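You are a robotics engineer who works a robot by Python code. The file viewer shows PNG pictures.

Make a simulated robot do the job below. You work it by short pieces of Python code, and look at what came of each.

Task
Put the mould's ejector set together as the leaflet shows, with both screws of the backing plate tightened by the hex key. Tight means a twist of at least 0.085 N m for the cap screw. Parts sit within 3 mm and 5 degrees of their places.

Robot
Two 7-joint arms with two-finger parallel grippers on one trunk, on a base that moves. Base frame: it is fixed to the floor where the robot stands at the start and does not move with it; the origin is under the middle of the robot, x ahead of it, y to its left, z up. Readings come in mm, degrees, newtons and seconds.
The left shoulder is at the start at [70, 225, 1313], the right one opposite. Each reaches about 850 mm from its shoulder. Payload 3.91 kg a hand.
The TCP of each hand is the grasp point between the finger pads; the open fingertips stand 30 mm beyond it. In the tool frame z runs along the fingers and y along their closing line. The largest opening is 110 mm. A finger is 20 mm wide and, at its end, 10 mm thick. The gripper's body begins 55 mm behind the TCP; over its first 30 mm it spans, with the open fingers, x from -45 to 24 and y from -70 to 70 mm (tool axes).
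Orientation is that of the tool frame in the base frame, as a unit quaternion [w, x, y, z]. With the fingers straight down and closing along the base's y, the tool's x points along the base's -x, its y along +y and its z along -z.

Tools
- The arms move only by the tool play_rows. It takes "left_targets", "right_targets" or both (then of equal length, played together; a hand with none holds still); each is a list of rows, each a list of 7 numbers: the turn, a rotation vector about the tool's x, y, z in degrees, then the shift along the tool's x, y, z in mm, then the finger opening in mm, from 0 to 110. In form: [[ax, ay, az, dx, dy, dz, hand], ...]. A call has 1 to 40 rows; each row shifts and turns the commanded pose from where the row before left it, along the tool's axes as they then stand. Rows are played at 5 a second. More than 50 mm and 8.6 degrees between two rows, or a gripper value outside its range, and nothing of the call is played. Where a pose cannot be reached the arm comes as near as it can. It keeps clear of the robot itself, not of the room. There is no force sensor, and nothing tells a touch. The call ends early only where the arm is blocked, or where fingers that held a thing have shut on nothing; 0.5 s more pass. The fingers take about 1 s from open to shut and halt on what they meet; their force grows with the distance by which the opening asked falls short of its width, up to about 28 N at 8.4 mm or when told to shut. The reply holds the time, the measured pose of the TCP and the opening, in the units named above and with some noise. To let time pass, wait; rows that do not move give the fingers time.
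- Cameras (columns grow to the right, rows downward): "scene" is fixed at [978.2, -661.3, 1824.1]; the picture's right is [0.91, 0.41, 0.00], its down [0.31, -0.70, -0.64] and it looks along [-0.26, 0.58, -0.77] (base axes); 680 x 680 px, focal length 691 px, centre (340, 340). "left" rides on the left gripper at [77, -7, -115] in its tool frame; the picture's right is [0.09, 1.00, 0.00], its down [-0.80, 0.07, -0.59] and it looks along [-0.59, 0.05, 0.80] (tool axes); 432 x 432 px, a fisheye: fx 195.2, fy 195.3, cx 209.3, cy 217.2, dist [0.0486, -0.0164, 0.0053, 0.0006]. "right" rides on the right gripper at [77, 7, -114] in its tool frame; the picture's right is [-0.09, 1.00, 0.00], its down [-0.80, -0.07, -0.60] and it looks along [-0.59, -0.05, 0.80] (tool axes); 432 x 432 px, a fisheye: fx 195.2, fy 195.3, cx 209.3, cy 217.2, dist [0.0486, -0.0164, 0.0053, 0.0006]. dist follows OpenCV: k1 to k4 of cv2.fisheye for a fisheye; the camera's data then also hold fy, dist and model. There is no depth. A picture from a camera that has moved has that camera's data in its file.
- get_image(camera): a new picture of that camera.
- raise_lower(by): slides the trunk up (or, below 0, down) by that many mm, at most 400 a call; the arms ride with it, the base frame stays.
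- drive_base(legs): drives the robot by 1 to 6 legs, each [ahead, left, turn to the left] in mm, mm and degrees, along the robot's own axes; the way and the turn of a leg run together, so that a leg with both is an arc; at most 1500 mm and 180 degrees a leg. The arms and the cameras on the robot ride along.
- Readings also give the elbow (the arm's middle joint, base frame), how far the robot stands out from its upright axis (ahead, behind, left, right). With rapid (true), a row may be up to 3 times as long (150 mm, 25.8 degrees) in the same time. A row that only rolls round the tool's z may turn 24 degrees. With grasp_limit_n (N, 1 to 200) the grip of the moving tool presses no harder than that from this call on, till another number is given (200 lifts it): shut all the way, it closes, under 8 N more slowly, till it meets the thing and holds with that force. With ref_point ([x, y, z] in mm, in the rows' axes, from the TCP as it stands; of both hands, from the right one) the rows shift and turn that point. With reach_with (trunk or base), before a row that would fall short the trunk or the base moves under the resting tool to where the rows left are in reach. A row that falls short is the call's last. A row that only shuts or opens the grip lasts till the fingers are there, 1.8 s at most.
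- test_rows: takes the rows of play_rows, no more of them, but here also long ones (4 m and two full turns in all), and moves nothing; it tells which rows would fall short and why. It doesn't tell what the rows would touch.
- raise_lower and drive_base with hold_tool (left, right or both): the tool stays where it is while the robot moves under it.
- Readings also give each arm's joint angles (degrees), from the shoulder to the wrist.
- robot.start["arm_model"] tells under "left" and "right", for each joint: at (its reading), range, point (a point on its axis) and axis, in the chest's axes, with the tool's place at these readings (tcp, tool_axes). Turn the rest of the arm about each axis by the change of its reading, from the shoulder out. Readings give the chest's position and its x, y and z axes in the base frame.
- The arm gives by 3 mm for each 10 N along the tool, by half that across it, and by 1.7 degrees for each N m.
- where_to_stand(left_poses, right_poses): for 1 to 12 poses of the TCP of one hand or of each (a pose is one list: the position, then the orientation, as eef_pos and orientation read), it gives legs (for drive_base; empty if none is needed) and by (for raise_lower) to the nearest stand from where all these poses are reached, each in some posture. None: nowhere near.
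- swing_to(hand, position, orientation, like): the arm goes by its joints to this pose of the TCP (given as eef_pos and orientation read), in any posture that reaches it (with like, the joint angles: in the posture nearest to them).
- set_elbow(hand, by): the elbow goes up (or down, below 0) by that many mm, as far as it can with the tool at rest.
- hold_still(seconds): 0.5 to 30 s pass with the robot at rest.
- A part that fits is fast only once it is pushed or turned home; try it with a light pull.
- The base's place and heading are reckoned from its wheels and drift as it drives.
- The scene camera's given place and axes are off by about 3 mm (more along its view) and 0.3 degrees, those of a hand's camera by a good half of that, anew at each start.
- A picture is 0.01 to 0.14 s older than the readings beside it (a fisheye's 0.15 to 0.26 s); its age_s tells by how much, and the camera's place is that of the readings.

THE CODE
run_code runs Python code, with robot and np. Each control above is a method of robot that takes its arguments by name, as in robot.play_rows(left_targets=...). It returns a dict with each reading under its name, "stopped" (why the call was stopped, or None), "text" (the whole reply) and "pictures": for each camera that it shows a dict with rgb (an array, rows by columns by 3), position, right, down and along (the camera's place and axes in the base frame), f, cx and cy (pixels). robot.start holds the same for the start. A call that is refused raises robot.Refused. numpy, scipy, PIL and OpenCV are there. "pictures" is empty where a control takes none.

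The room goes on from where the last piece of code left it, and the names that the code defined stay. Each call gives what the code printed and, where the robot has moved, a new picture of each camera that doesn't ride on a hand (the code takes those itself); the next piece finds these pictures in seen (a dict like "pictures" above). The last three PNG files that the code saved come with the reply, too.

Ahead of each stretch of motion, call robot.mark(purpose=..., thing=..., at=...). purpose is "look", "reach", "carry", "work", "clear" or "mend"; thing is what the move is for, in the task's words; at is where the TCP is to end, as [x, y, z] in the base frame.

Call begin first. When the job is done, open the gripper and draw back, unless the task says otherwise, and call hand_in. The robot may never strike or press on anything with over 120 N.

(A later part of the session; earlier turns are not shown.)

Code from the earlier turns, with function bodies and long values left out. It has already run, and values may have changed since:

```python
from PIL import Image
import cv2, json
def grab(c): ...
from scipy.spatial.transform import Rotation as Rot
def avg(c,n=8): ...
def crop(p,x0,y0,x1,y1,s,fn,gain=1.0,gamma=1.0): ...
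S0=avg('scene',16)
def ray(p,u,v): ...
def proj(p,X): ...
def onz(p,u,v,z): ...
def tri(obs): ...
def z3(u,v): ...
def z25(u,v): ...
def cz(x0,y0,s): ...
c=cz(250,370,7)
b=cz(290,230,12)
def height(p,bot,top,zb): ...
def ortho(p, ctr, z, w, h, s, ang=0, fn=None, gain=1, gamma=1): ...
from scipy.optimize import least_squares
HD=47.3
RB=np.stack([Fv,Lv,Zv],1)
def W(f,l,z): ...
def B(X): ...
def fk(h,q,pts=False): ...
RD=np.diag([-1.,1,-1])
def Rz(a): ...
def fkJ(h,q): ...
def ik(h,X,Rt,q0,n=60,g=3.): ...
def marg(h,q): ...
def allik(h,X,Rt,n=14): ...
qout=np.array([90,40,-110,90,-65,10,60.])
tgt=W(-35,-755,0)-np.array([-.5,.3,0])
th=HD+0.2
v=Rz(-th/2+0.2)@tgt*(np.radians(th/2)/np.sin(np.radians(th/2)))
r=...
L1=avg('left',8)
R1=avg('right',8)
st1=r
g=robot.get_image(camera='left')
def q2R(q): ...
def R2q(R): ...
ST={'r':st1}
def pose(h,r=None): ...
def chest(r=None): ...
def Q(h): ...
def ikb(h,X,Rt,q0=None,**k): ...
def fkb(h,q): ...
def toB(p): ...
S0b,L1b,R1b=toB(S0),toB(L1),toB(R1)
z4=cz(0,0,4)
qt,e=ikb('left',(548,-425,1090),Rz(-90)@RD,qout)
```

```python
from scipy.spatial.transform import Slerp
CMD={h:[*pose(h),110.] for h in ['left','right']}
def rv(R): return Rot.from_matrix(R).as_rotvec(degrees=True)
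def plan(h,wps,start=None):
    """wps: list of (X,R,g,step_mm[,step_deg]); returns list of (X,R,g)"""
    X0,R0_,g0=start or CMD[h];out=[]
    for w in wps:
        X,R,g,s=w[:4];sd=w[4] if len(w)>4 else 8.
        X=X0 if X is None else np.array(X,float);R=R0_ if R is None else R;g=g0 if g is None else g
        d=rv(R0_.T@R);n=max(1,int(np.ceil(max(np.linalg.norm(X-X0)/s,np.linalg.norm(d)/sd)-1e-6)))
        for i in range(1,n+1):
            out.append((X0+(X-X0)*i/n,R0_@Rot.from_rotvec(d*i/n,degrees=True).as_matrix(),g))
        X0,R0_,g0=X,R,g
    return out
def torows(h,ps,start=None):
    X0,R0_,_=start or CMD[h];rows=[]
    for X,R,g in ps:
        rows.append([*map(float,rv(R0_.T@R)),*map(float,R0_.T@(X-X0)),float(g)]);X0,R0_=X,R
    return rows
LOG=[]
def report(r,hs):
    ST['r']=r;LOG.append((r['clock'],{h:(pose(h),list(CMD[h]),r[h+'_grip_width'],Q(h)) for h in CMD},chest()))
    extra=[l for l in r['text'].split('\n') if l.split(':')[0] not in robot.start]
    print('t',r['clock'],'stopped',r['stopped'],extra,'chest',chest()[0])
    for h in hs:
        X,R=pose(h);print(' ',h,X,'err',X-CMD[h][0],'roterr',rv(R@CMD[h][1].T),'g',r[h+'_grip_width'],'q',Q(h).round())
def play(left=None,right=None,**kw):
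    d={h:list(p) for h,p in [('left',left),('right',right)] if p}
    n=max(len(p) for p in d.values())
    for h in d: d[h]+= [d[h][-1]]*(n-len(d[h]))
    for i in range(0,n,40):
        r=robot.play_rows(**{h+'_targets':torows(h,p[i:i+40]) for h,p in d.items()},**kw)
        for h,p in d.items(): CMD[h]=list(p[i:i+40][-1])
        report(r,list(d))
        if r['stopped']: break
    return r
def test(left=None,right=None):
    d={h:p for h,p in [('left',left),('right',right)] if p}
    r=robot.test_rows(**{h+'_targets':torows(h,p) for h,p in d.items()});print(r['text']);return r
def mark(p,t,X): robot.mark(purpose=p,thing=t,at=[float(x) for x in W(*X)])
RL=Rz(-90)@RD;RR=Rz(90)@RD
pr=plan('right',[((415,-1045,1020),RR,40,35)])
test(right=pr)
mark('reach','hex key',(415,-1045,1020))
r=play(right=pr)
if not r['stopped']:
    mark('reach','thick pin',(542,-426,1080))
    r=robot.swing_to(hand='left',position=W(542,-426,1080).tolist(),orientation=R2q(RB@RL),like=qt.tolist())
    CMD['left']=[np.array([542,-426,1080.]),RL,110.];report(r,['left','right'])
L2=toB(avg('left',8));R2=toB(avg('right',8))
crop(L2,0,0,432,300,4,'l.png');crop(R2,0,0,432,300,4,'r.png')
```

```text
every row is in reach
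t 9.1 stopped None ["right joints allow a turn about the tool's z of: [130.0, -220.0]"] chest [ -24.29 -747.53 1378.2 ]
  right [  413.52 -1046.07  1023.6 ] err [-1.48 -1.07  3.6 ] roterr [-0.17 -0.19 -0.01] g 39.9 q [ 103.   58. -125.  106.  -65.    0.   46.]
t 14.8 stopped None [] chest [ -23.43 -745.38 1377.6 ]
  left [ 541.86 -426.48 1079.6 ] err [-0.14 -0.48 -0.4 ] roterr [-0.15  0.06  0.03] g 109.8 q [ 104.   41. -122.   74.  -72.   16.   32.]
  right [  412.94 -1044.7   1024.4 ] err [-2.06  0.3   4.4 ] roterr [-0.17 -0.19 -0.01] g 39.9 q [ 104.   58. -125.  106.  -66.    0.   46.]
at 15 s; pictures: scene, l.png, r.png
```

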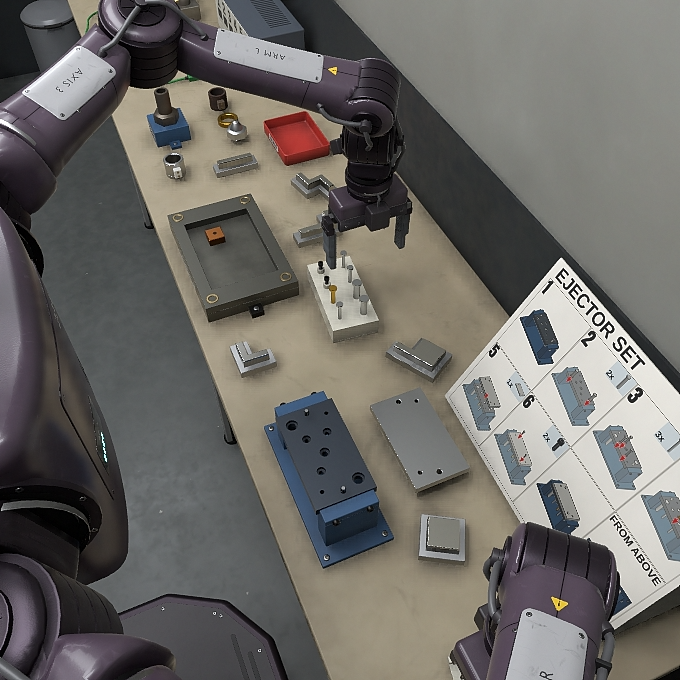

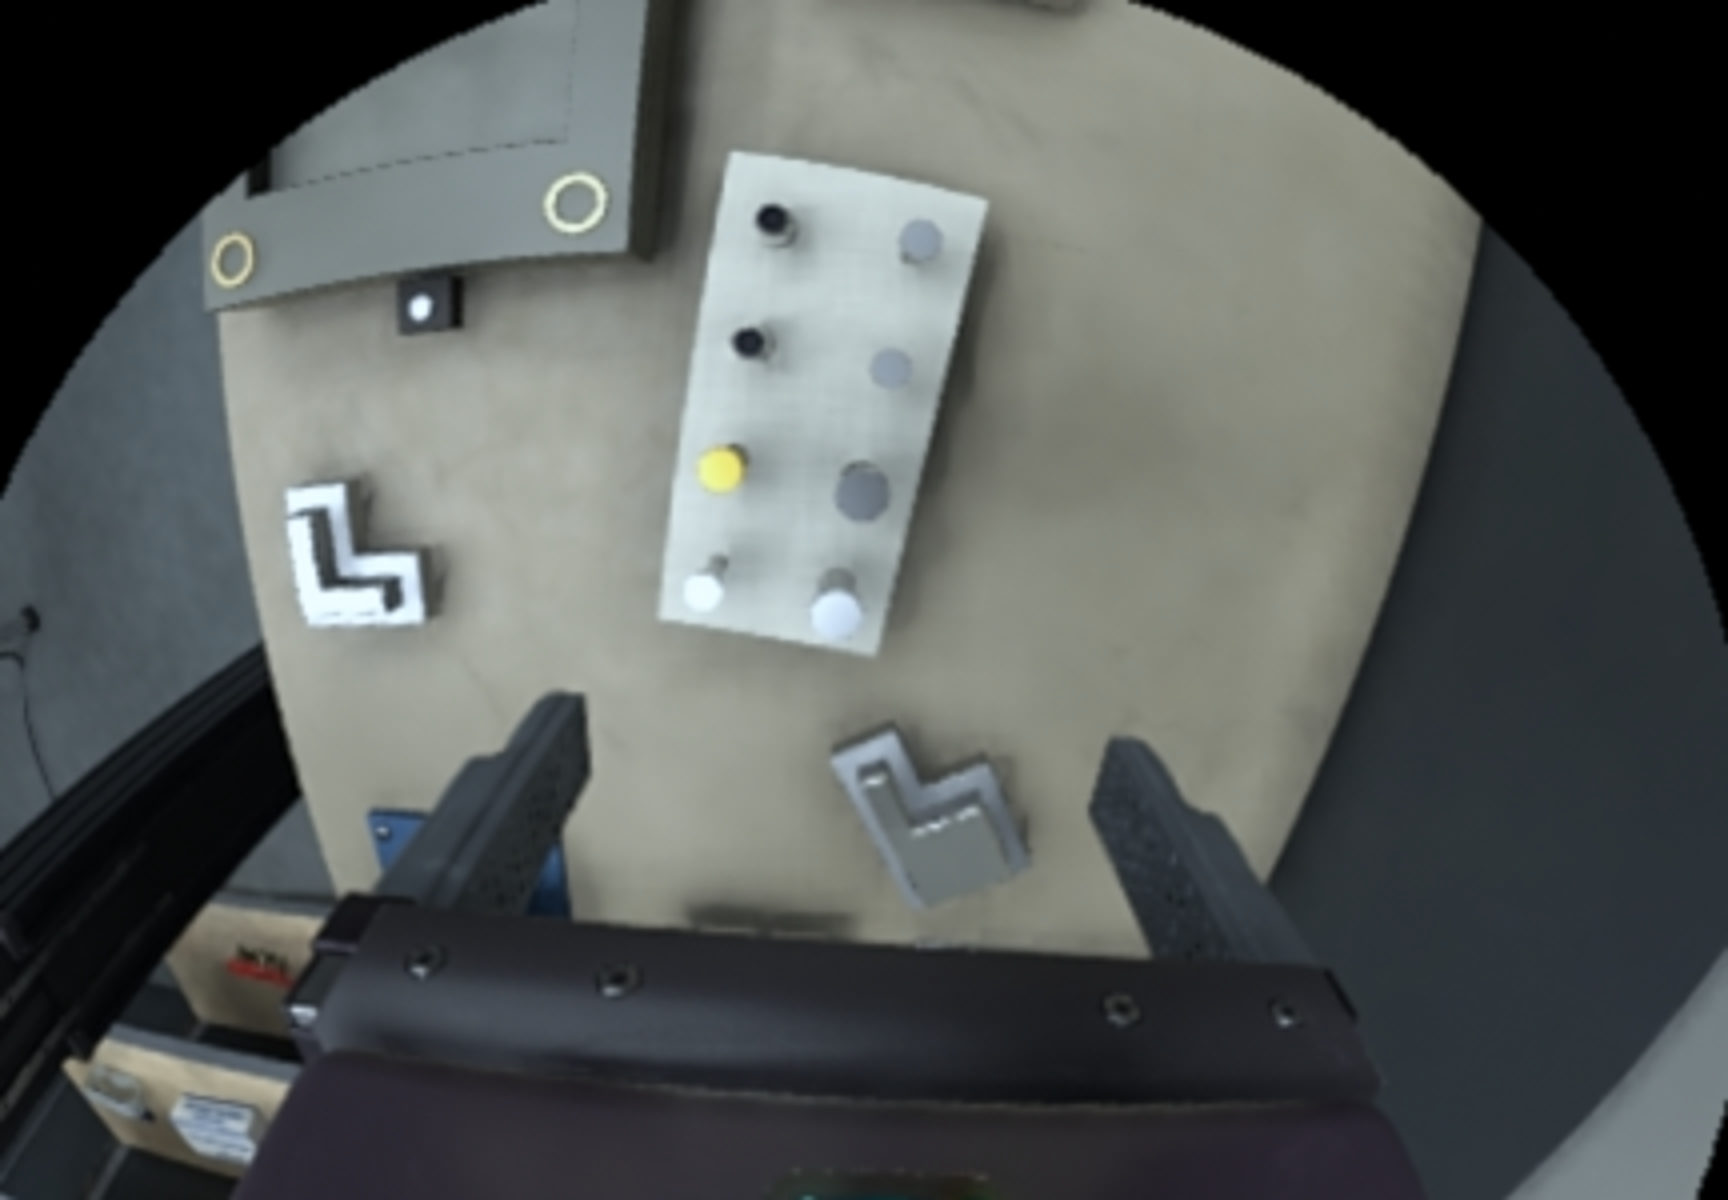

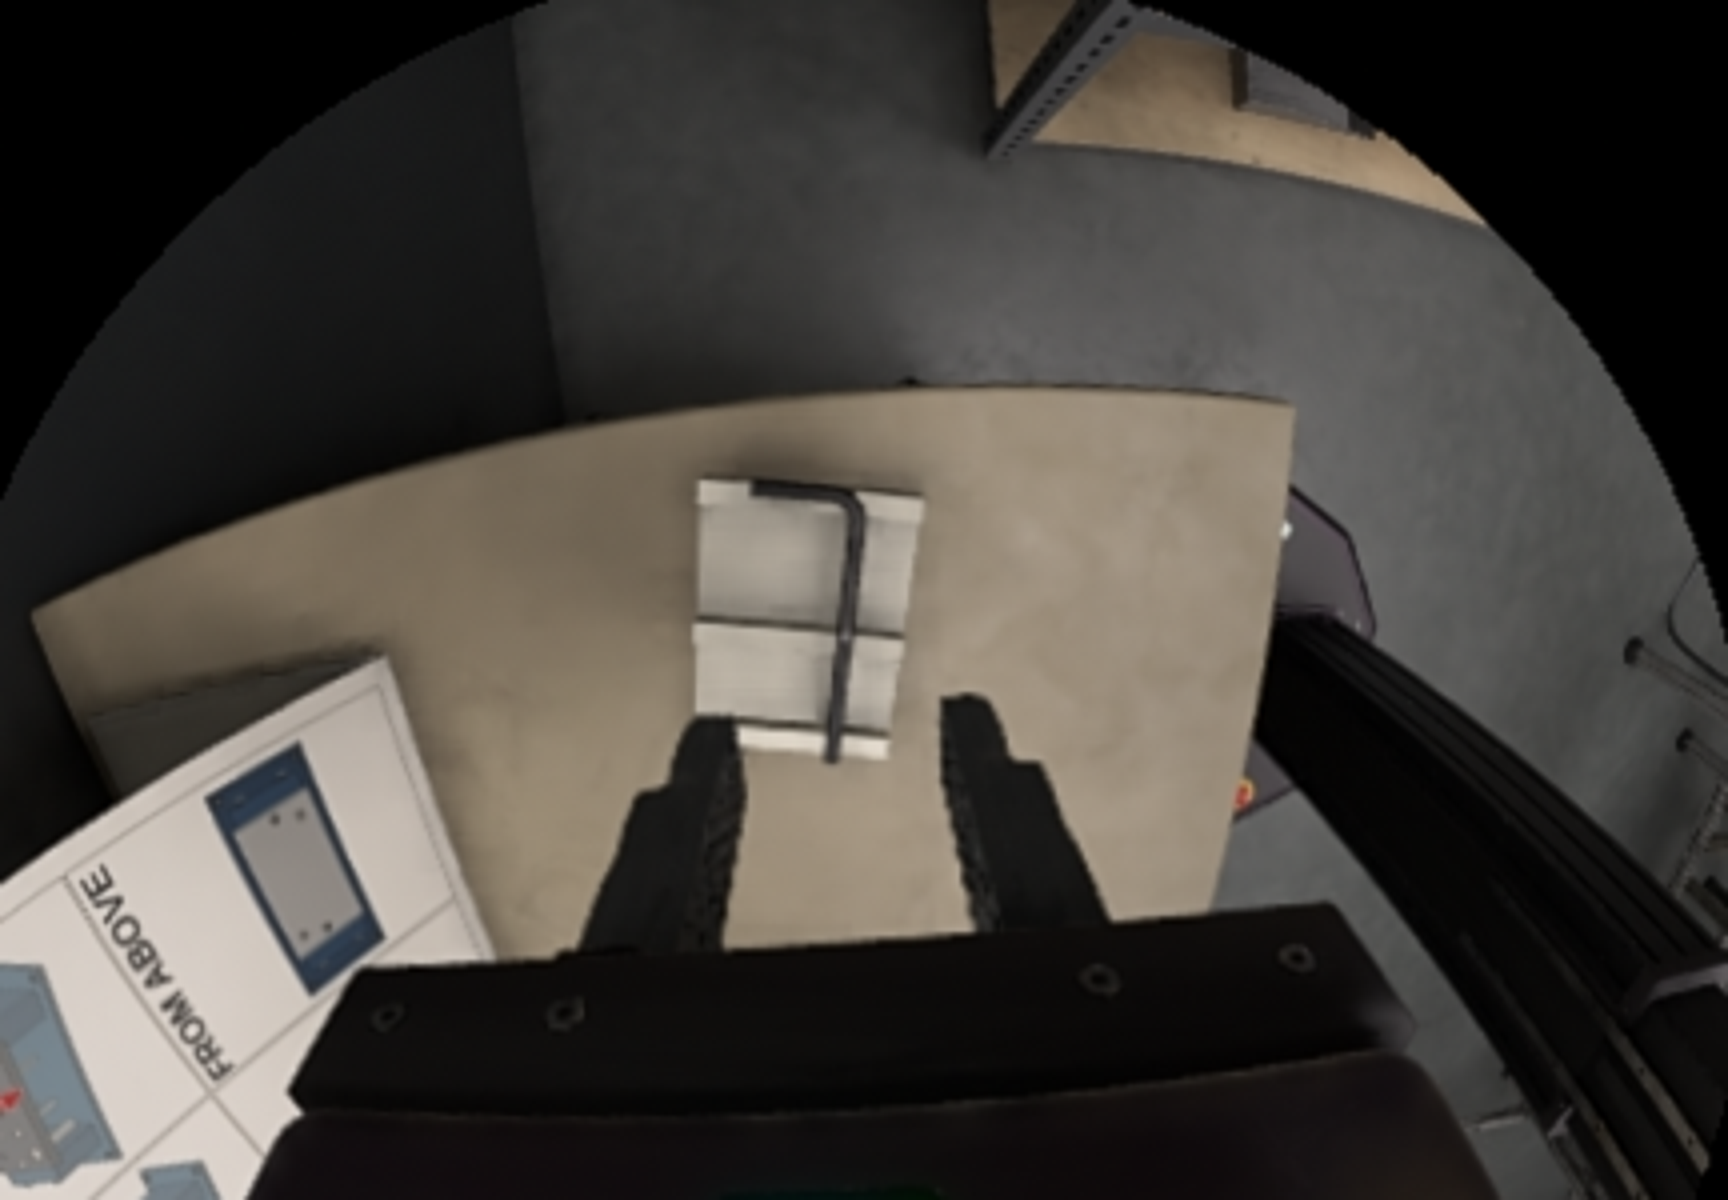

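```python
from scipy.ndimage import map_coordinates, gaussian_filter
from scipy.optimize import minimize
S2=toB(avg('scene',8))
obs={}  # (view,name)->(u,v,sigma)
V={'S':S0b,'L1':L1b,'L2':L2,'R1':R1b,'R2':R2}
def add(v,f_,d,s=.3):
    for n,uv in d.items(): obs[(v,n)]=(*f_(*uv),s)
add('S',b,dict(T1=(890,817),T2=(805,628),t3=(721,444),t4=(643,267),t1=(596,883),G=(517,693),sc2=(439,572),sc1=(366,392),r1=(203,425),r2=(715,312),r3=(1070,1082),r4=(522,1212)))
add('L2',z4,dict(T1=(836,616),T2=(862,494),t3=(891,368),t4=(921,240),t1=(703,591),G=(720,470),sc2=(748,343),sc1=(772,219),r1=(730,150),r2=(989,201),r3=(877,656),r4=(658,617)))
add('L1',z4,dict(T1=(924,768),T2=(984,775),t1=(943,707),G=(1006,717),r1=(1146,701),r3=(878,762),r4=(906,647)),.5)
add('S',z25,dict(g1=(444,543),g2=(613,499),g3=(531,746),g4=(713,691),o=(537,582)),.4)
add('L1',z4,dict(g1=(1489,517),g2=(1422,693),g3=(1200,419),g4=(1146,635),o=(1392,562),H1=(581,400),H2=(390,508),s1=(582,503),s2=(381,413),b1=(717,364),b2=(711,510)))
add('R1',z4,dict(g3=(1564,500),g4=(1526,658),o=(1657,579),H1=(1244,504),H2=(1064,586),s1=(1236,590),s2=(1067,502),b1=(1268,463),b3=(951,456),b4=(954,581)))
add('L2',z4,dict(g3=(232,260),g4=(576,202),b1=(384,830)))
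add('S',c,dict(H1=(293,388),H2=(758,755),s1=(533,301),s2=(504,853),b1=(148,408),b3=(536,1312),b4=(944,1143)))
def mount(h):
    # camera in tool frame from a picture + the reading beside it
    X,R=pose(h);p=toB(grab(h));return R.T@(p['position']-X),R.T@np.stack([p['right'],p['down'],p['along']],1)
for h in ['left','right']:
    t_,M=mount(h);print(h,t_,np.round(M*1000,1).tolist())
for h,p in [('left',L1b),('right',R1b)]:
    X,R=pose(h,st1);print(h,R.T@(p['position']-X),np.round(R.T@np.stack([p['right'],p['down'],p['along']],1)*1000,1).tolist())
print(S2['position'],S0b['position'])
for n in sorted({n for v,n in obs}):
    o=[(V[v],*obs[(v,n)][:2]) for v in V if (v,n) in obs]
    print(n,*tri(o))
```

```text
left [  77.46   -4.89 -115.4 ] [[87.8, -801.2, -591.8], [996.2, 70.7, 51.9], [0.2, -594.1, 804.5]]
right [  76.6     5.58 -112.29] [[-86.2, -801.2, -592.2], [996.3, -67.6, -53.5], [2.7, -594.5, 804.0]]
left [  75.94   -5.6  -114.6 ] [[88.1, -801.7, -591.1], [996.1, 69.9, 53.6], [-1.6, -593.5, 804.9]]
right [  76.71    7.76 -114.46] [[-88.0, -799.7, -593.9], [996.1, -70.5, -52.6], [0.2, -596.2, 802.9]]
[  177.38 -1167.36  1824.1 ] [  177.38 -1167.36  1824.1 ]
G [ 501.47 -382.6   942.15] [array([ 0.52, -0.53]), array([-0.95, -0.11]), array([-1.  , -1.62])]
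H1 [ 330.09 -630.09  957.54] [array([-0.05, -1.18]), array([ 0.16, -0.32]), array([-0.73, -0.  ])]
H2 [ 384.8  -747.53  956.52] [array([-0.14, -0.85]), array([ 0.18, -0.31]), array([-0.56,  0.16])]
T1 [ 541.29 -428.18  943.97] [array([ 0.7 , -0.73]), array([-0.84, -0.07]), array([-1.15, -1.53])]
T2 [ 545.52 -387.48  941.25] [array([ 0.4, -0. ]), array([-0.63,  0.47]), array([-1.5 , -1.56])]
b1 [ 312.07 -573.52  880.84] [array([ 0.26, -1.83]), array([-0.85, -0.14]), array([-0.5 , -0.98]), array([-0.82, -0.07])]
b2 [ 331.45 -517.97 1257.33] [array([0.02, 0.02])]
b3 [ 312.1  -803.36  867.94] [array([-0.15,  0.05]), array([-0.01,  0.09])]
b4 [ 402.79 -805.04  871.73] [array([-0.32,  0.24]), array([0.03, 0.2 ])]
g1 [305.12 -13.21 878.94] [array([-0.15, -0.05]), array([-0.1 ,  0.06])]
g2 [449.9  -32.84 894.54] [array([ 0.84, -0.49]), array([ 0.08, -0.66])]
g3 [ 303.56 -292.45  912.93] [array([ 0.6 , -1.94]), array([-1.09, -0.77]), array([-0.01, -0.95]), array([-0.39, -0.42])]
g4 [ 444.9  -292.99  912.38] [array([ 1.47, -1.55]), array([-0.73, -0.32]), array([-0.37, -0.79]), array([-0.11, -0.83])]
o [ 359.53 -114.23  902.67] [array([ 0.36, -1.25]), array([-0.19, -0.35]), array([-0.29, -0.27])]
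r1 [ 493.6  -273.86  902.18] [array([ 0.76, -0.38]), array([-0.16, -0.5 ]), array([-0.34, -0.43])]
r2 [ 578.78 -283.77  902.59] [array([ 1.22, -0.07]), array([-1.6 , -0.82])]
r3 [ 559.49 -454.62  906.36] [array([ 0.71, -1.15]), array([-1.13, -0.22]), array([-0.91, -1.67])]
r4 [ 475.05 -445.7   905.8 ] [array([ 0.38, -0.93]), array([-0.96, -0.44]), array([-0.2 , -1.11])]
s1 [ 385.72 -630.2   958.61] [array([ 0.46, -1.53]), array([ 0.07, -0.11]), array([-0.69, -0.55])]
s2 [ 330.35 -747.37  957.37] [array([ 0.08, -1.26]), array([ 0.2 , -0.11]), array([-0.75, -0.21])]
sc1 [ 510.69 -302.41  926.73] [array([0.92, 0.21]), array([-1.22, -0.75])]
sc2 [ 506.04 -343.39  927.43] [array([1.  , 0.15]), array([-1.29, -0.71])]
t1 [ 497.49 -422.83  943.69] [array([ 0.86, -0.88]), array([-0.88, -0.44]), array([-0.85, -1.39])]
t3 [ 550.5  -348.14  942.01] [array([ 1.03, -0.05]), array([-1.45, -0.71])]
t4 [ 555.16 -307.66  941.58] [array([1.  , 0.01]), array([-1.44, -0.76])]
at 15 s; pictures: none, as the robot has not moved
```

```python
for k_ in [('S','g1'),('S','g2'),('L1','g1'),('L1','g2'),('L1','b2')]: obs.pop(k_,None)
def camM(p): 
    M=np.stack([p['right'],p['down'],p['along']],1);u,_,vt=np.linalg.svd(M);return u@vt
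def rod(d): return cv2.Rodrigues(np.radians(np.asarray(d,float)))[0]
def adj(p,e):
    M=camM(p);q=dict(p);q['position']=p['position']+M@e[:3];M=M@rod(e[3:])
    q['right'],q['down'],q['along']=M.T;return q
PT={};CAM={};ME={'L':np.zeros(6),'R':np.zeros(6),'S':np.zeros(6)}
samez=[['r1','r2','r3','r4'],['T1','T2'],['t1','t3','t4'],['sc1','sc2'],['H1','H2','s1','s2','h1','h2','h3','hG'],['b1','b2','b3','b4'],['g3','g4'],['p1','p2','p3','p4']]
def BA(show=True):
    names=sorted({n for v,n in obs if sum((w,n) in obs for w in V)>=2});views=[v for v in V if v!='S' and any(w==v for w,n in obs)]
    for n in names:
        if n not in PT: PT[n]=tri([(V[v],*obs[(v,n)][:2]) for v in V if (v,n) in obs])[0]
    x0=np.r_[ME['L'],ME['R'],ME['S'],np.zeros(6*len(views)),np.ravel([PT[n] for n in names])]
    idx={v:[i for i,n in enumerate(names) if (v,n) in obs] for v in ['S']+views}
    O={v:np.array([obs[(v,names[i])] for i in idx[v]]) for v in idx}
    grp=[[names.index(n) for n in g if n in names] for g in samez];grp=[g for g in grp if len(g)>1]
    def un(x):
        m=dict(L=x[:6],R=x[6:12],S=x[12:18]);pv=x[18:18+6*len(views)].reshape(-1,6);X=x[18+6*len(views):].reshape(-1,3)
        cams={'S':adj(V['S'],m['S'])}
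        for v,e in zip(views,pv): cams[v]=adj(V[v],m[v[0]]+e)
        return m,pv,X,cams
    def res(x):
        m,pv,X,cams=un(x)
        r=[m['L']/np.r_[[1.5]*3,[.2]*3],m['R']/np.r_[[1.5]*3,[.2]*3],m['S']/np.r_[[8]*3,[.5]*3],(pv/np.r_[[.6]*3,[.1]*3]).ravel()]
        for v in idx:
            if len(idx[v]): r.append(((proj(cams[v],X[idx[v]])-O[v][:,:2])/O[v][:,2:]).ravel())
        for g in grp: r.append((X[g,2]-X[g,2].mean())/.15)
        return np.concatenate(r)
    s=least_squares(res,x0,loss='soft_l1',f_scale=2.);m,pv,X,cams=un(s.x)
    ME.update(m);CAM.update(cams);PT.update(dict(zip(names,X)))
    print('cost',s.cost,len(s.fun)-len(x0),m)
    if show:
        for v,e in zip(views,pv): print(v,e,'rms',np.sqrt(np.mean((proj(cams[v],X[idx[v]])-O[v][:,:2])**2)).round(2))
        print({n:PT[n].round(1).tolist() for n in names})
BA()
```

```text
cost 22.6084222170001 78 {'L': array([-1.  , -0.13, -0.89, -0.12, -0.14,  0.01]), 'R': array([ 0.19,  0.02,  0.74, -0.09,  0.09,  0.01]), 'S': array([-0.07, -3.22,  4.36,  0.06,  0.06,  0.42])}
L1 [-0.1   0.17 -0.31 -0.04 -0.03  0.01] rms 0.33
L2 [-0.05 -0.2   0.16  0.01 -0.01 -0.01] rms 0.11
R1 [ 0.03  0.    0.12 -0.02  0.02  0.  ] rms 0.25
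{'G': [501.9, -383.8, 947.8], 'H1': [330.8, -630.6, 964.4], 'H2': [384.3, -747.1, 964.3], 'T1': [541.3, -428.8, 947.9], 'T2': [545.8, -388.5, 947.9], 'b1': [312.9, -573.1, 885.6], 'b3': [311.2, -804.1, 885.6], 'b4': [401.0, -805.0, 885.6], 'g3': [305.5, -294.1, 917.7], 'g4': [445.4, -295.0, 917.7], 'o': [360.9, -123.3, 913.1], 'r1': [493.8, -276.8, 910.6], 'r2': [578.1, -286.3, 910.6], 'r3': [559.0, -455.7, 910.6], 'r4': [475.0, -446.1, 910.6], 's1': [385.6, -630.7, 964.4], 's2': [330.4, -746.7, 964.4], 'sc1': [511.3, -304.4, 934.6], 'sc2': [506.7, -344.2, 934.6], 't1': [497.6, -423.3, 948.3], 't3': [550.4, -348.8, 948.3], 't4': [555.0, -309.3, 948.3]}
at 15 s; pictures: none, as the robot has not moved
```

```python
mark('reach','thick pin',(*PT['T1'][:2],970))
r=play(left=plan('left',[((*PT['T1'][:2],992),RL,32,20)]))
def snap(name,n=8):
    V[name]=toB(avg({'L':'left','R':'right'}[name[0]],n));CAM[name]=adj(V[name],ME[name[0]]);return CAM[name]
def scene(n=6):
    p=dict(CAM['S']);p['rgb']=avg('scene',n)['rgb'];return p
def show(p,X,half,s,fn,pts=(),lines=(),gain=1,gamma=1):
    u,v=proj(p,X) if len(X)==3 else X
    hx,hy=(half,half) if np.isscalar(half) else half
    N=p['rgb'].shape[0];x0=int(np.clip(round(u)-hx,0,N-2*hx));y0=int(np.clip(round(v)-hy,0,N-2*hy))
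    im=255*(np.clip(p['rgb'][y0:y0+2*hy,x0:x0+2*hx]*gain,0,255)/255)**gamma
    im=np.clip(cv2.resize(im.astype(np.float32),None,fx=s,fy=s,interpolation=cv2.INTER_CUBIC),0,255).astype(np.uint8).copy()
    f_=lambda P:((proj(p,np.array(P,float))-[x0,y0]+.5)*s-.5)
    for P_ in pts:
        a=f_(P_);cv2.drawMarker(im,(int(round(a[0])),int(round(a[1]))),(255,0,0),cv2.MARKER_CROSS,14,1)
    for i,L_ in enumerate(lines):
        cv2.polylines(im,[np.round(f_(L_)*16).astype(np.int32)],False,(0,255,0),1,cv2.LINE_AA,4)
    if fn: Image.fromarray(im).save(fn);print(fn,'cz',(x0,y0,s))
    return im
def circ(C,r,R=np.eye(3),n=48):
    a=np.linspace(0,2*np.pi,n+1);return np.array(C)+r*np.c_[np.cos(a),np.sin(a),0*a]@R.T
p=snap('L3');Sn=scene()
X,R=pose('left');g=ST['r']['left_grip_width']
fl=[[X+R@np.array([x_,sg*g/2,z_]) for x_,z_ in [(10,0),(10,30),(-10,30),(-10,0)]] for sg in (-1,1)]
show(p,(210,150),100,8,'l.png',[PT[n] for n in PT],fl)
show(Sn,X-[0,0,40],50,14,'s.png',[PT[n] for n in PT],fl)
```

```text
t 16.3 stopped None ["left joints allow a turn about the tool's z of: [210.0, -150.0]"] chest [ -23.   -745.39 1377.6 ]
  left [ 542.18 -429.33  991.3 ] err [ 0.9  -0.51 -0.7 ] roterr [0.17 0.19 0.03] g 31.7 q [  93.   38. -122.   68.  -63.   13.   32.]
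l.png cz (110, 50, 8)
s.png cz (314, 247, 14)
at 16 s; pictures: scene, l.png, s.png
```

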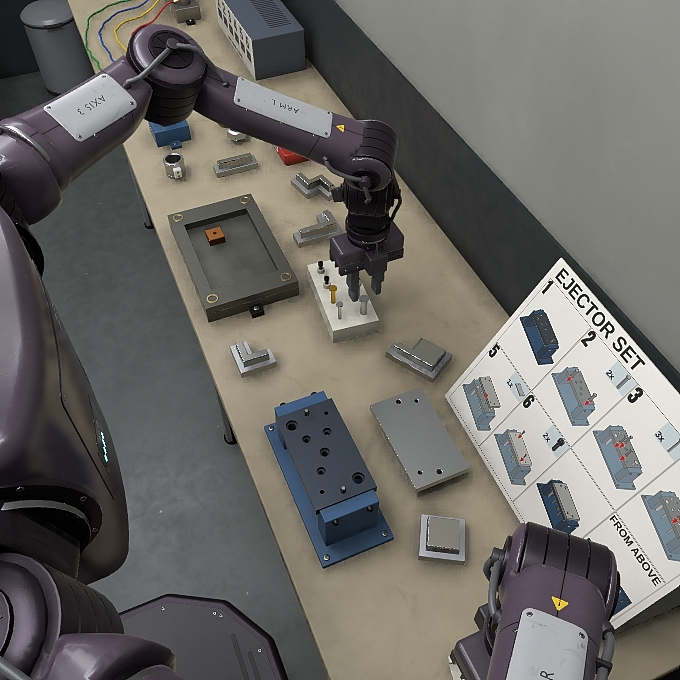

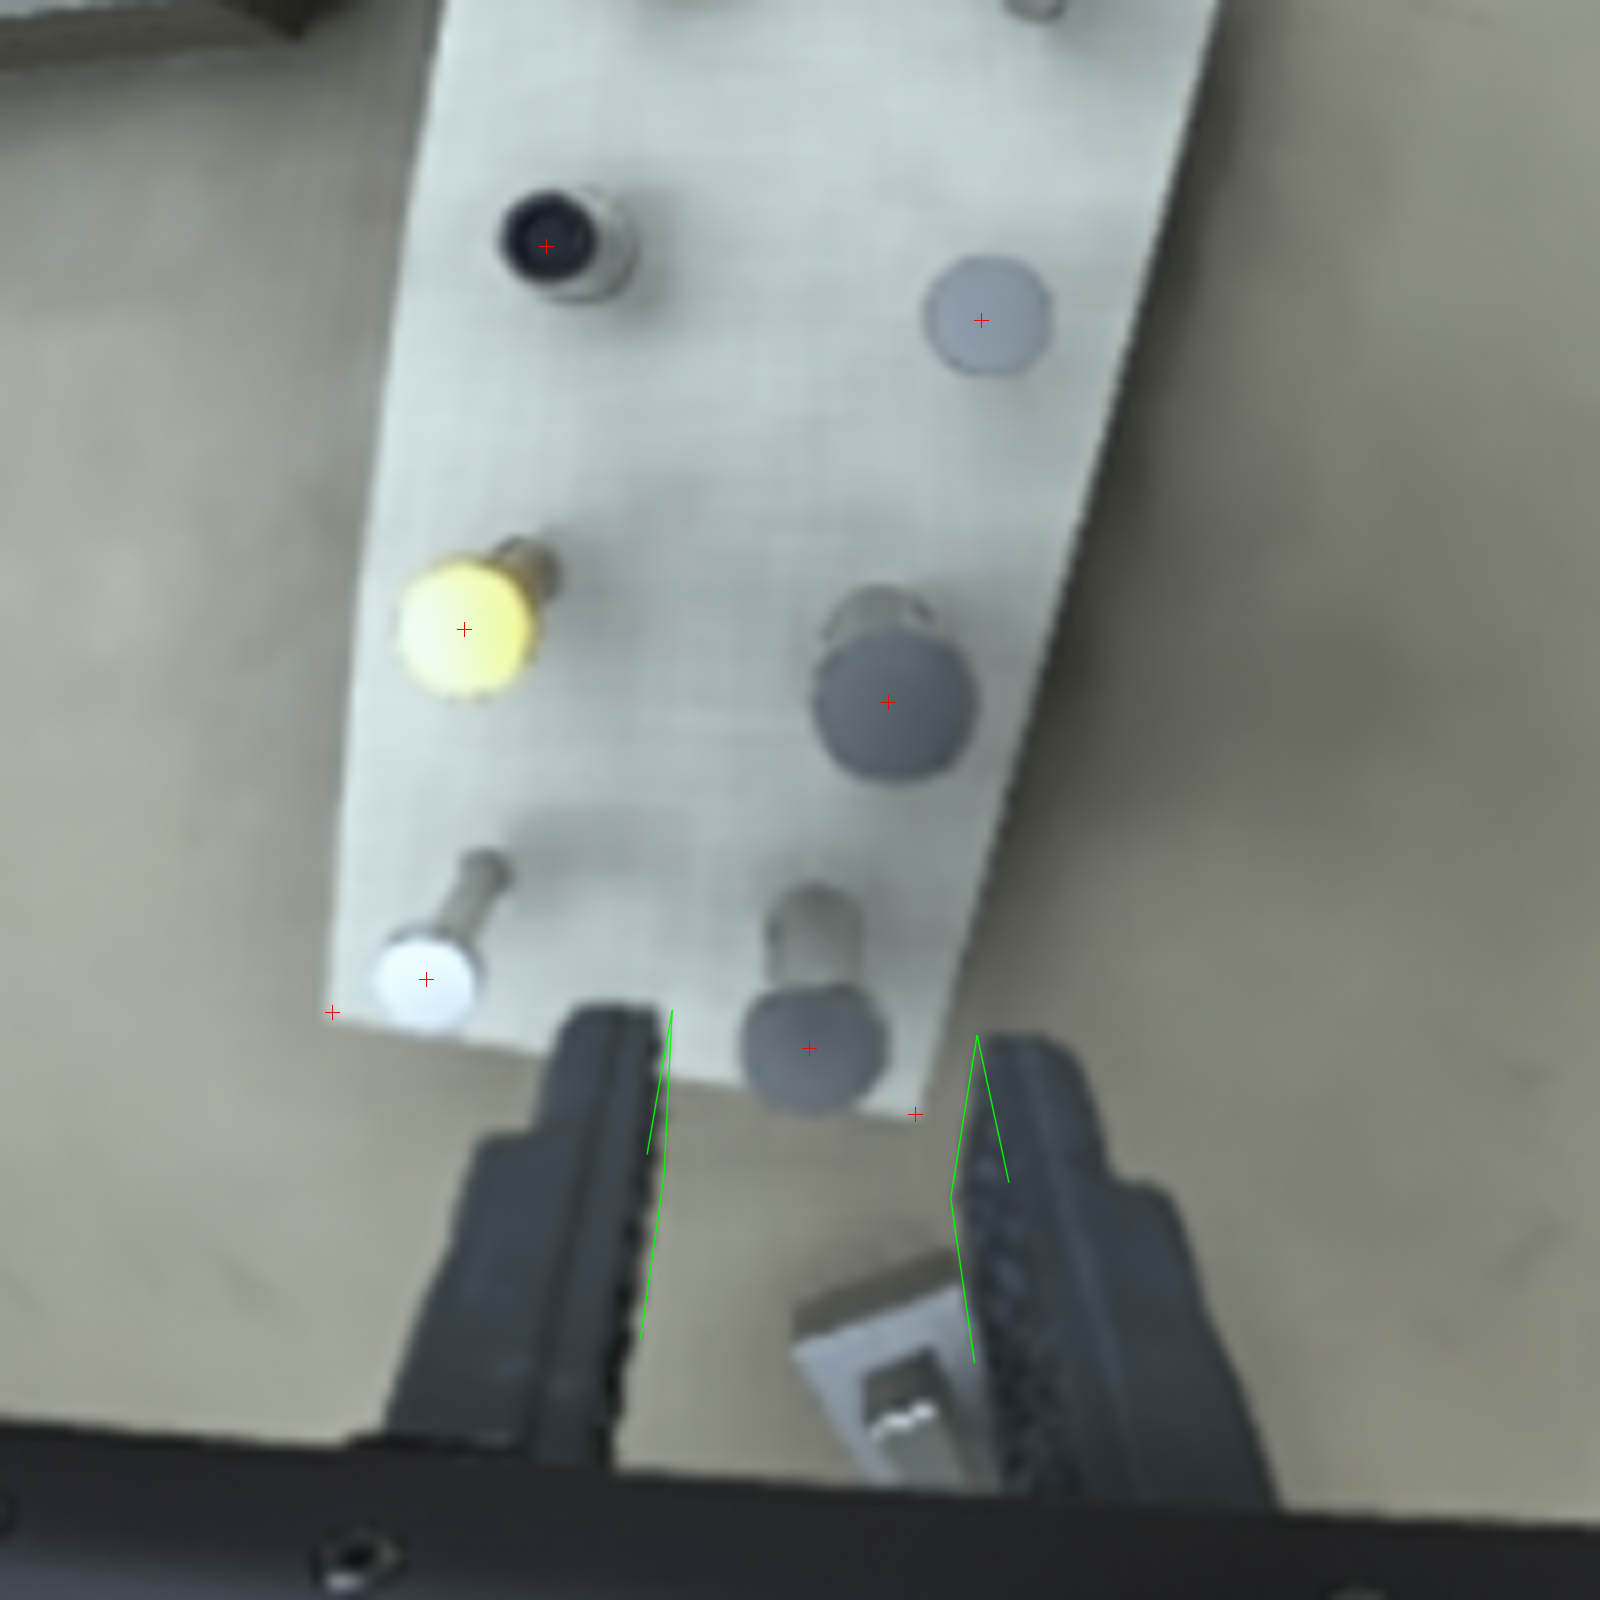

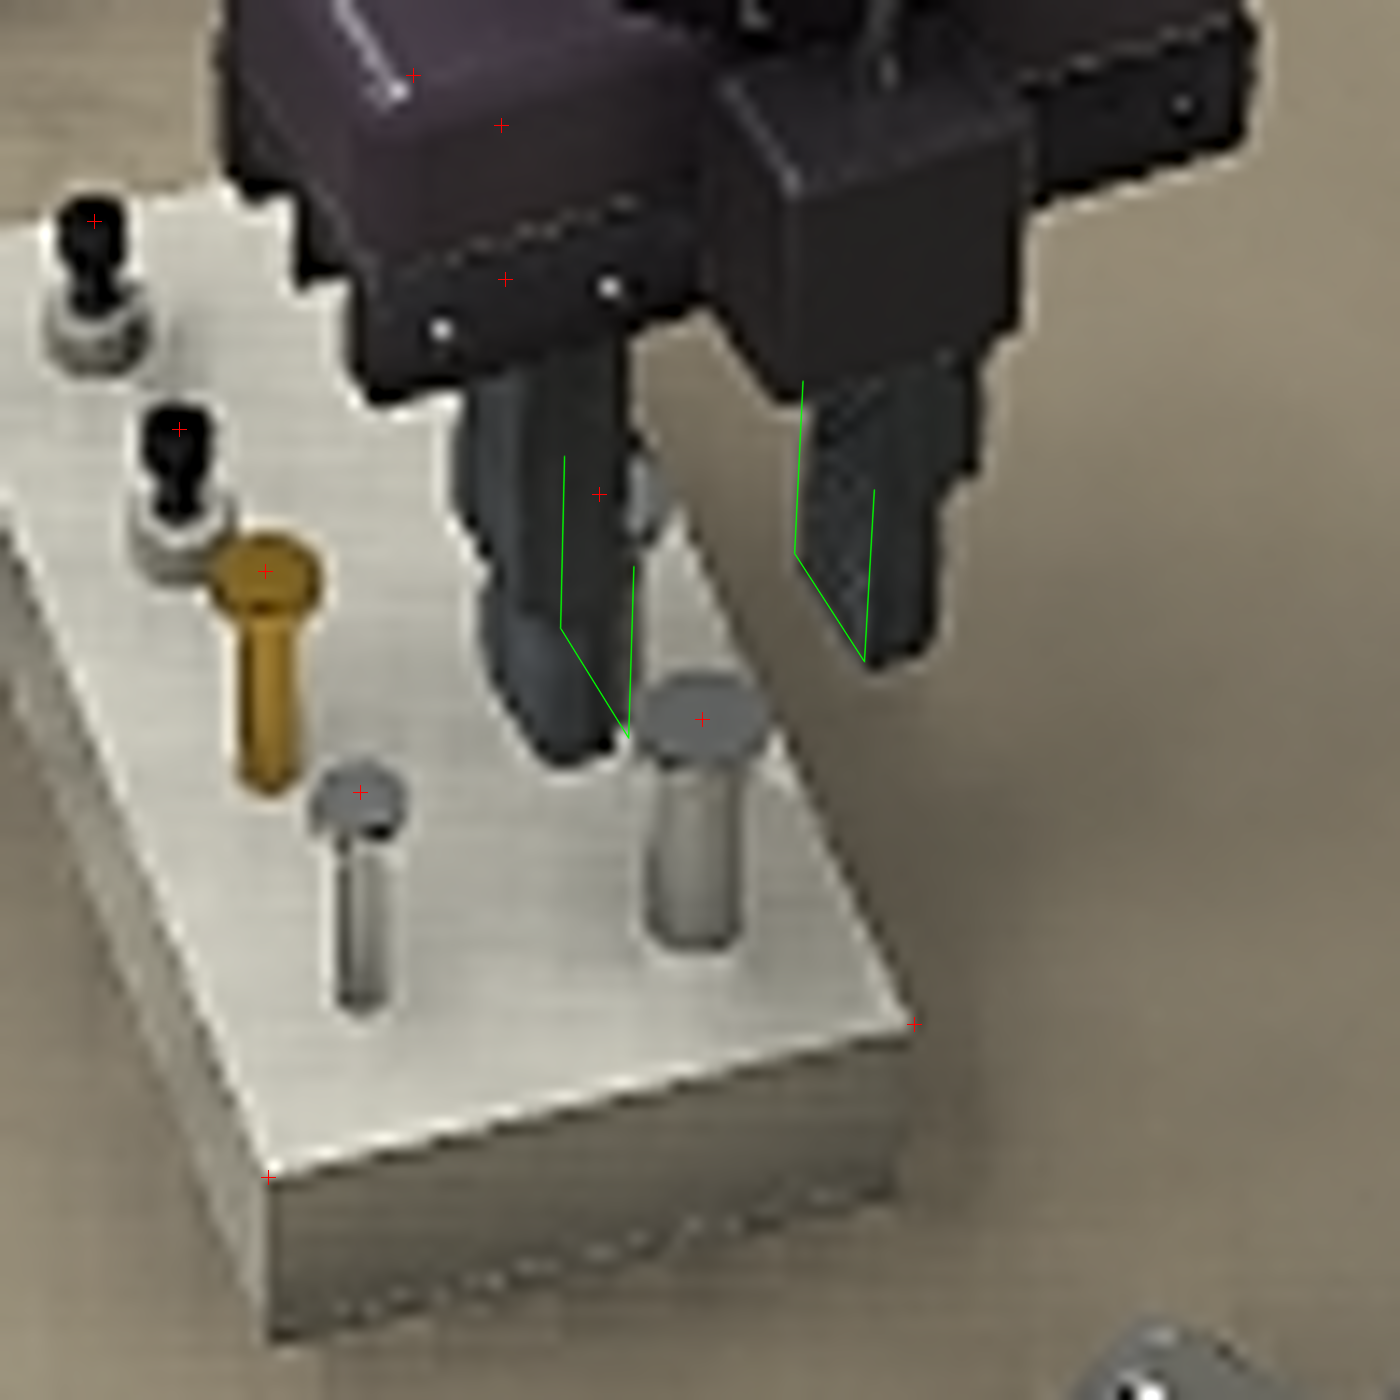

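```python
add('L3',cz(110,50,8),dict(T1=(814,1052),T2=(895,705),t3=(989,316),t1=(427,984),G=(465,630),sc2=(548,236),r3=(919,1121),r4=(328,1020)),.2)
mark('reach','thick pin',(*PT['T1'][:2],970))
r=play(left=plan('left',[((*PT['T1'][:2],970),RL,32,12),(None,None,0,1)]),grasp_limit_n=15)
p=snap('L4');Sn=scene()
X,R=pose('left')
show(p,(210,150),100,6,'l.png',[PT[n] for n in PT])
show(Sn,X-[0,0,40],50,10,'s.png',[PT[n] for n in PT]);
```

```text
t 18.4 stopped None ["left joints allow a turn about the tool's z of: [210.0, -160.0]"] chest [ -23.56 -745.09 1377.6 ]
  left [ 540.9  -429.42  968.4 ] err [-0.38 -0.6  -1.6 ] roterr [-0.15  0.07 -0.01] g 15.9 q [  90.   37. -122.   65.  -61.   13.   32.]
l.png cz (110, 50, 6)
s.png cz (313, 256, 10)
at 18 s; pictures: scene, l.png, s.png
```

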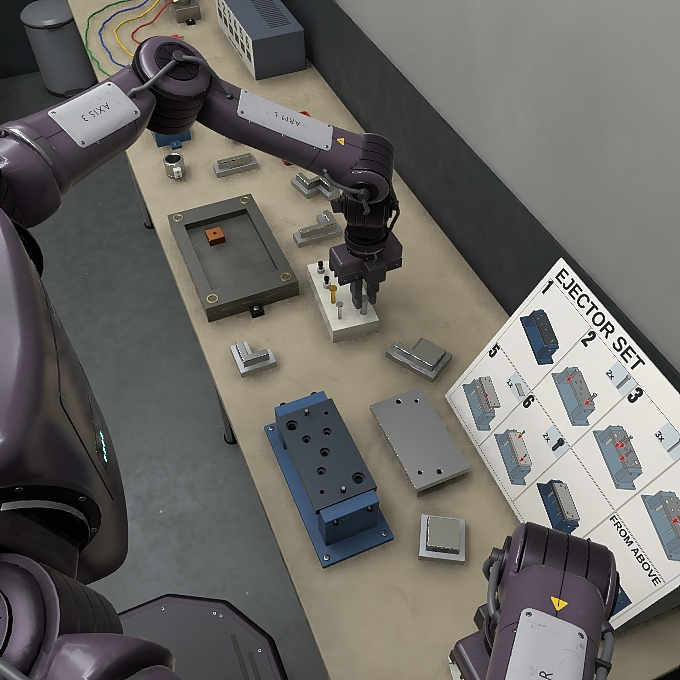

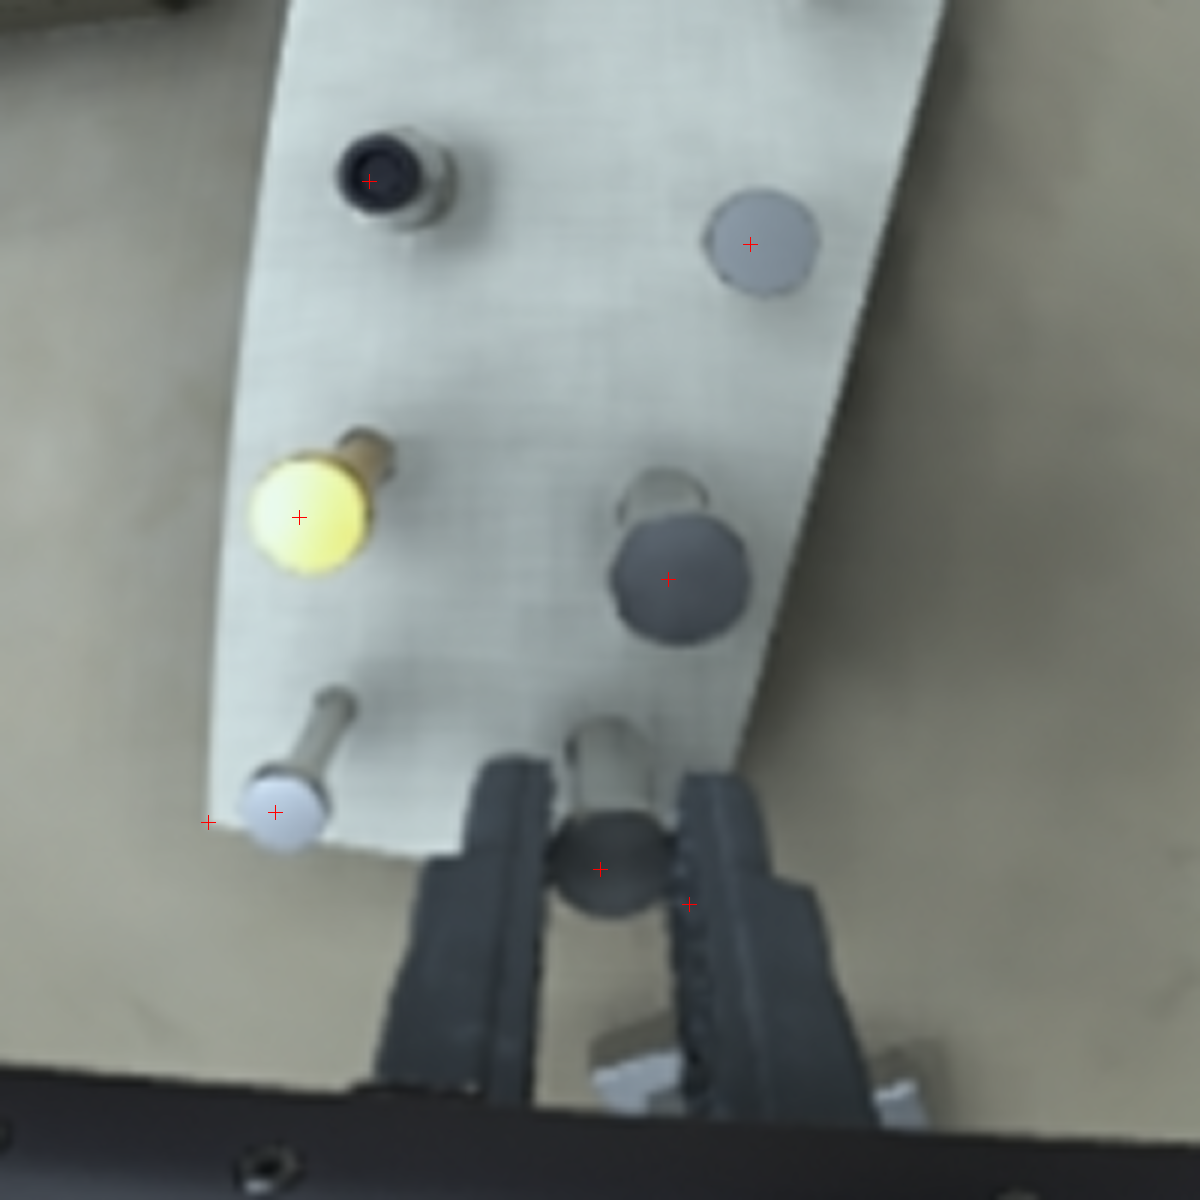

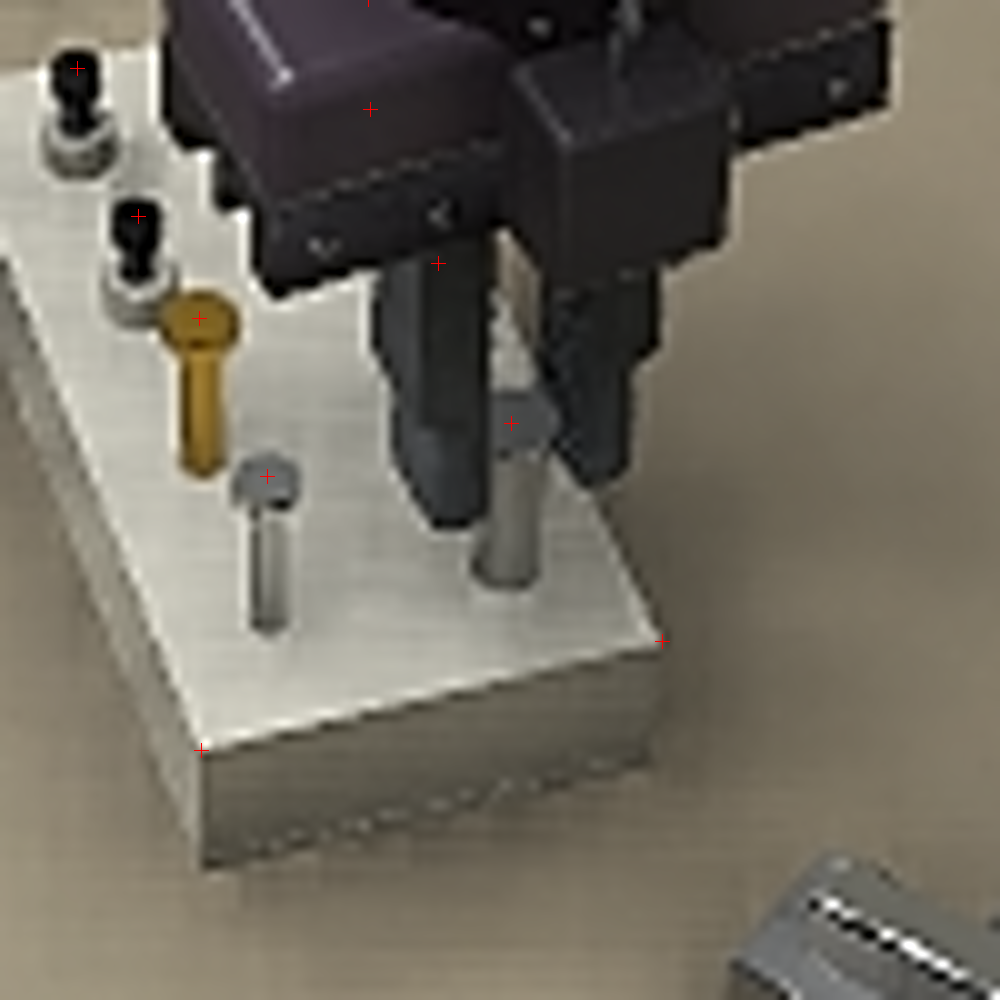

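```python
def mk(h,X,R,base):
    t_,M=MNT[h];p=dict(base);p['position']=X+R@t_;p['right'],p['down'],p['along']=(R@M).T;return p
def on(M): u,_,vt=np.linalg.svd(np.array(M,float));return u@vt
MNT={'left':(np.array([76.7,-6.6,-114.6]),on([[88,-801.5,-591.5],[996.1,70.5,52.5],[0,-594,804.5]])),
     'right':(np.array([76.7,6.7,-114.3]),on([[-87.5,-801.2,-592],[996.1,-70,-52.5],[0,-594.5,804.2]]))}
V['L2']=mk('left',np.array([542,-426,1080.]),RL,V['L2'])
V['L3']=mk('left',np.r_[CMD['left'][0][:2],992],RL,V['L3'])
V['L4']=mk('left',CMD['left'][0],RL,V['L4'])
RAW={};POSE={}
def snap(name,n=8):
    h={'L':'left','R':'right'}[name[0]];RAW[name]=toB(avg(h,n));POSE[name]=(CMD[h][0].copy(),CMD[h][1].copy())
    V[name]=mk(h,CMD[h][0],CMD[h][1],RAW[name]);CAM[name]=adj(V[name],ME[name[0]]);return CAM[name]
add('L4',cz(110,50,6),dict(T2=(680,579),t3=(762,241),t1=(284,815),G=(310,517),sc2=(379,173),r4=(208,829)),.2)
def smooth(h,pts,R=None,g=None,v=40,v0=None,v1=None,cut=25,sd=8.,start=None,rspan=(0,1)):
    """flowing path through pts with rounded corners"""
    X0,R0_,g0=start or CMD[h];P_=[X0]+[np.array(p,float) for p in pts];path=[P_[0]]
    for i in range(1,len(P_)-1):
        a,b_,c_=P_[i-1:i+2];ci=cut if np.isscalar(cut) else cut[i-1]
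        ra=min(ci,np.linalg.norm(a-b_)*.5);rc=min(ci,np.linalg.norm(c_-b_)*.5)
        A=b_+(a-b_)/np.linalg.norm(a-b_)*ra;C=b_+(c_-b_)/np.linalg.norm(c_-b_)*rc
        path+=[(1-t)**2*A+2*t*(1-t)*b_+t*t*C for t in np.linspace(0,1,9)]
    path=np.array(path+[P_[-1]]);s=np.r_[0,np.cumsum(np.linalg.norm(np.diff(path,axis=0),axis=1))];Lt=s[-1]
    R=R0_ if R is None else R;g=g0 if g is None else g;d=rv(R0_.T@R);an=np.linalg.norm(d)
    ss=np.linspace(0,Lt,600);vv=np.minimum(v,np.minimum(np.sqrt((v0 or 10)**2+16*ss),np.sqrt((v1 or 8)**2+16*(Lt-ss))))
    fr=np.clip((ss/Lt-rspan[0])/(rspan[1]-rspan[0]),0,1)
    tt=np.r_[0,np.cumsum(np.maximum(np.diff(ss)/vv[1:],np.diff(fr)*an/sd))];n=int(np.ceil(tt[-1]));out=[]
    for i in range(1,n+1):
        si=np.interp(tt[-1]*i/n,tt,ss)
        out.append((np.array([np.interp(si,s,path[:,k_]) for k_ in range(3)]),R0_@rod(d*np.interp(si,ss,fr)),g))
    return out
X=CMD['left'][0];tg=(*PT['H1'][:2],1070)
ps=smooth('left',[(X[0],X[1],1085),(tg[0],tg[1],1085),tg],cut=[30,12])
test(left=ps)
mark('carry','thick pin',(*PT['H1'][:2],997))
r=play(left=ps)
p=snap('L5');Sn=scene()
X,R=pose('left')
show(p,(220,170),80,10,'l.png',[PT[n] for n in PT],gamma=.7)
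show(Sn,X-[0,0,70],50,14,'s.png',[PT[n] for n in PT],gamma=.7);
```

```text
every row is in reach
t 22.3 stopped None ["left joints allow a turn about the tool's z of: [270.0, -80.0]"] chest [ -24.63 -748.94 1377.5 ]
  left [ 330.57 -632.21 1068.9 ] err [-0.19 -1.65 -1.1 ] roterr [ 0.    0.   -0.01] g 15.9 q [ 104.   36. -114.  125.  -70.    0.   87.]
l.png cz (140, 90, 10)
s.png cz (240, 363, 14)
at 22 s; pictures: scene, l.png, s.png
```

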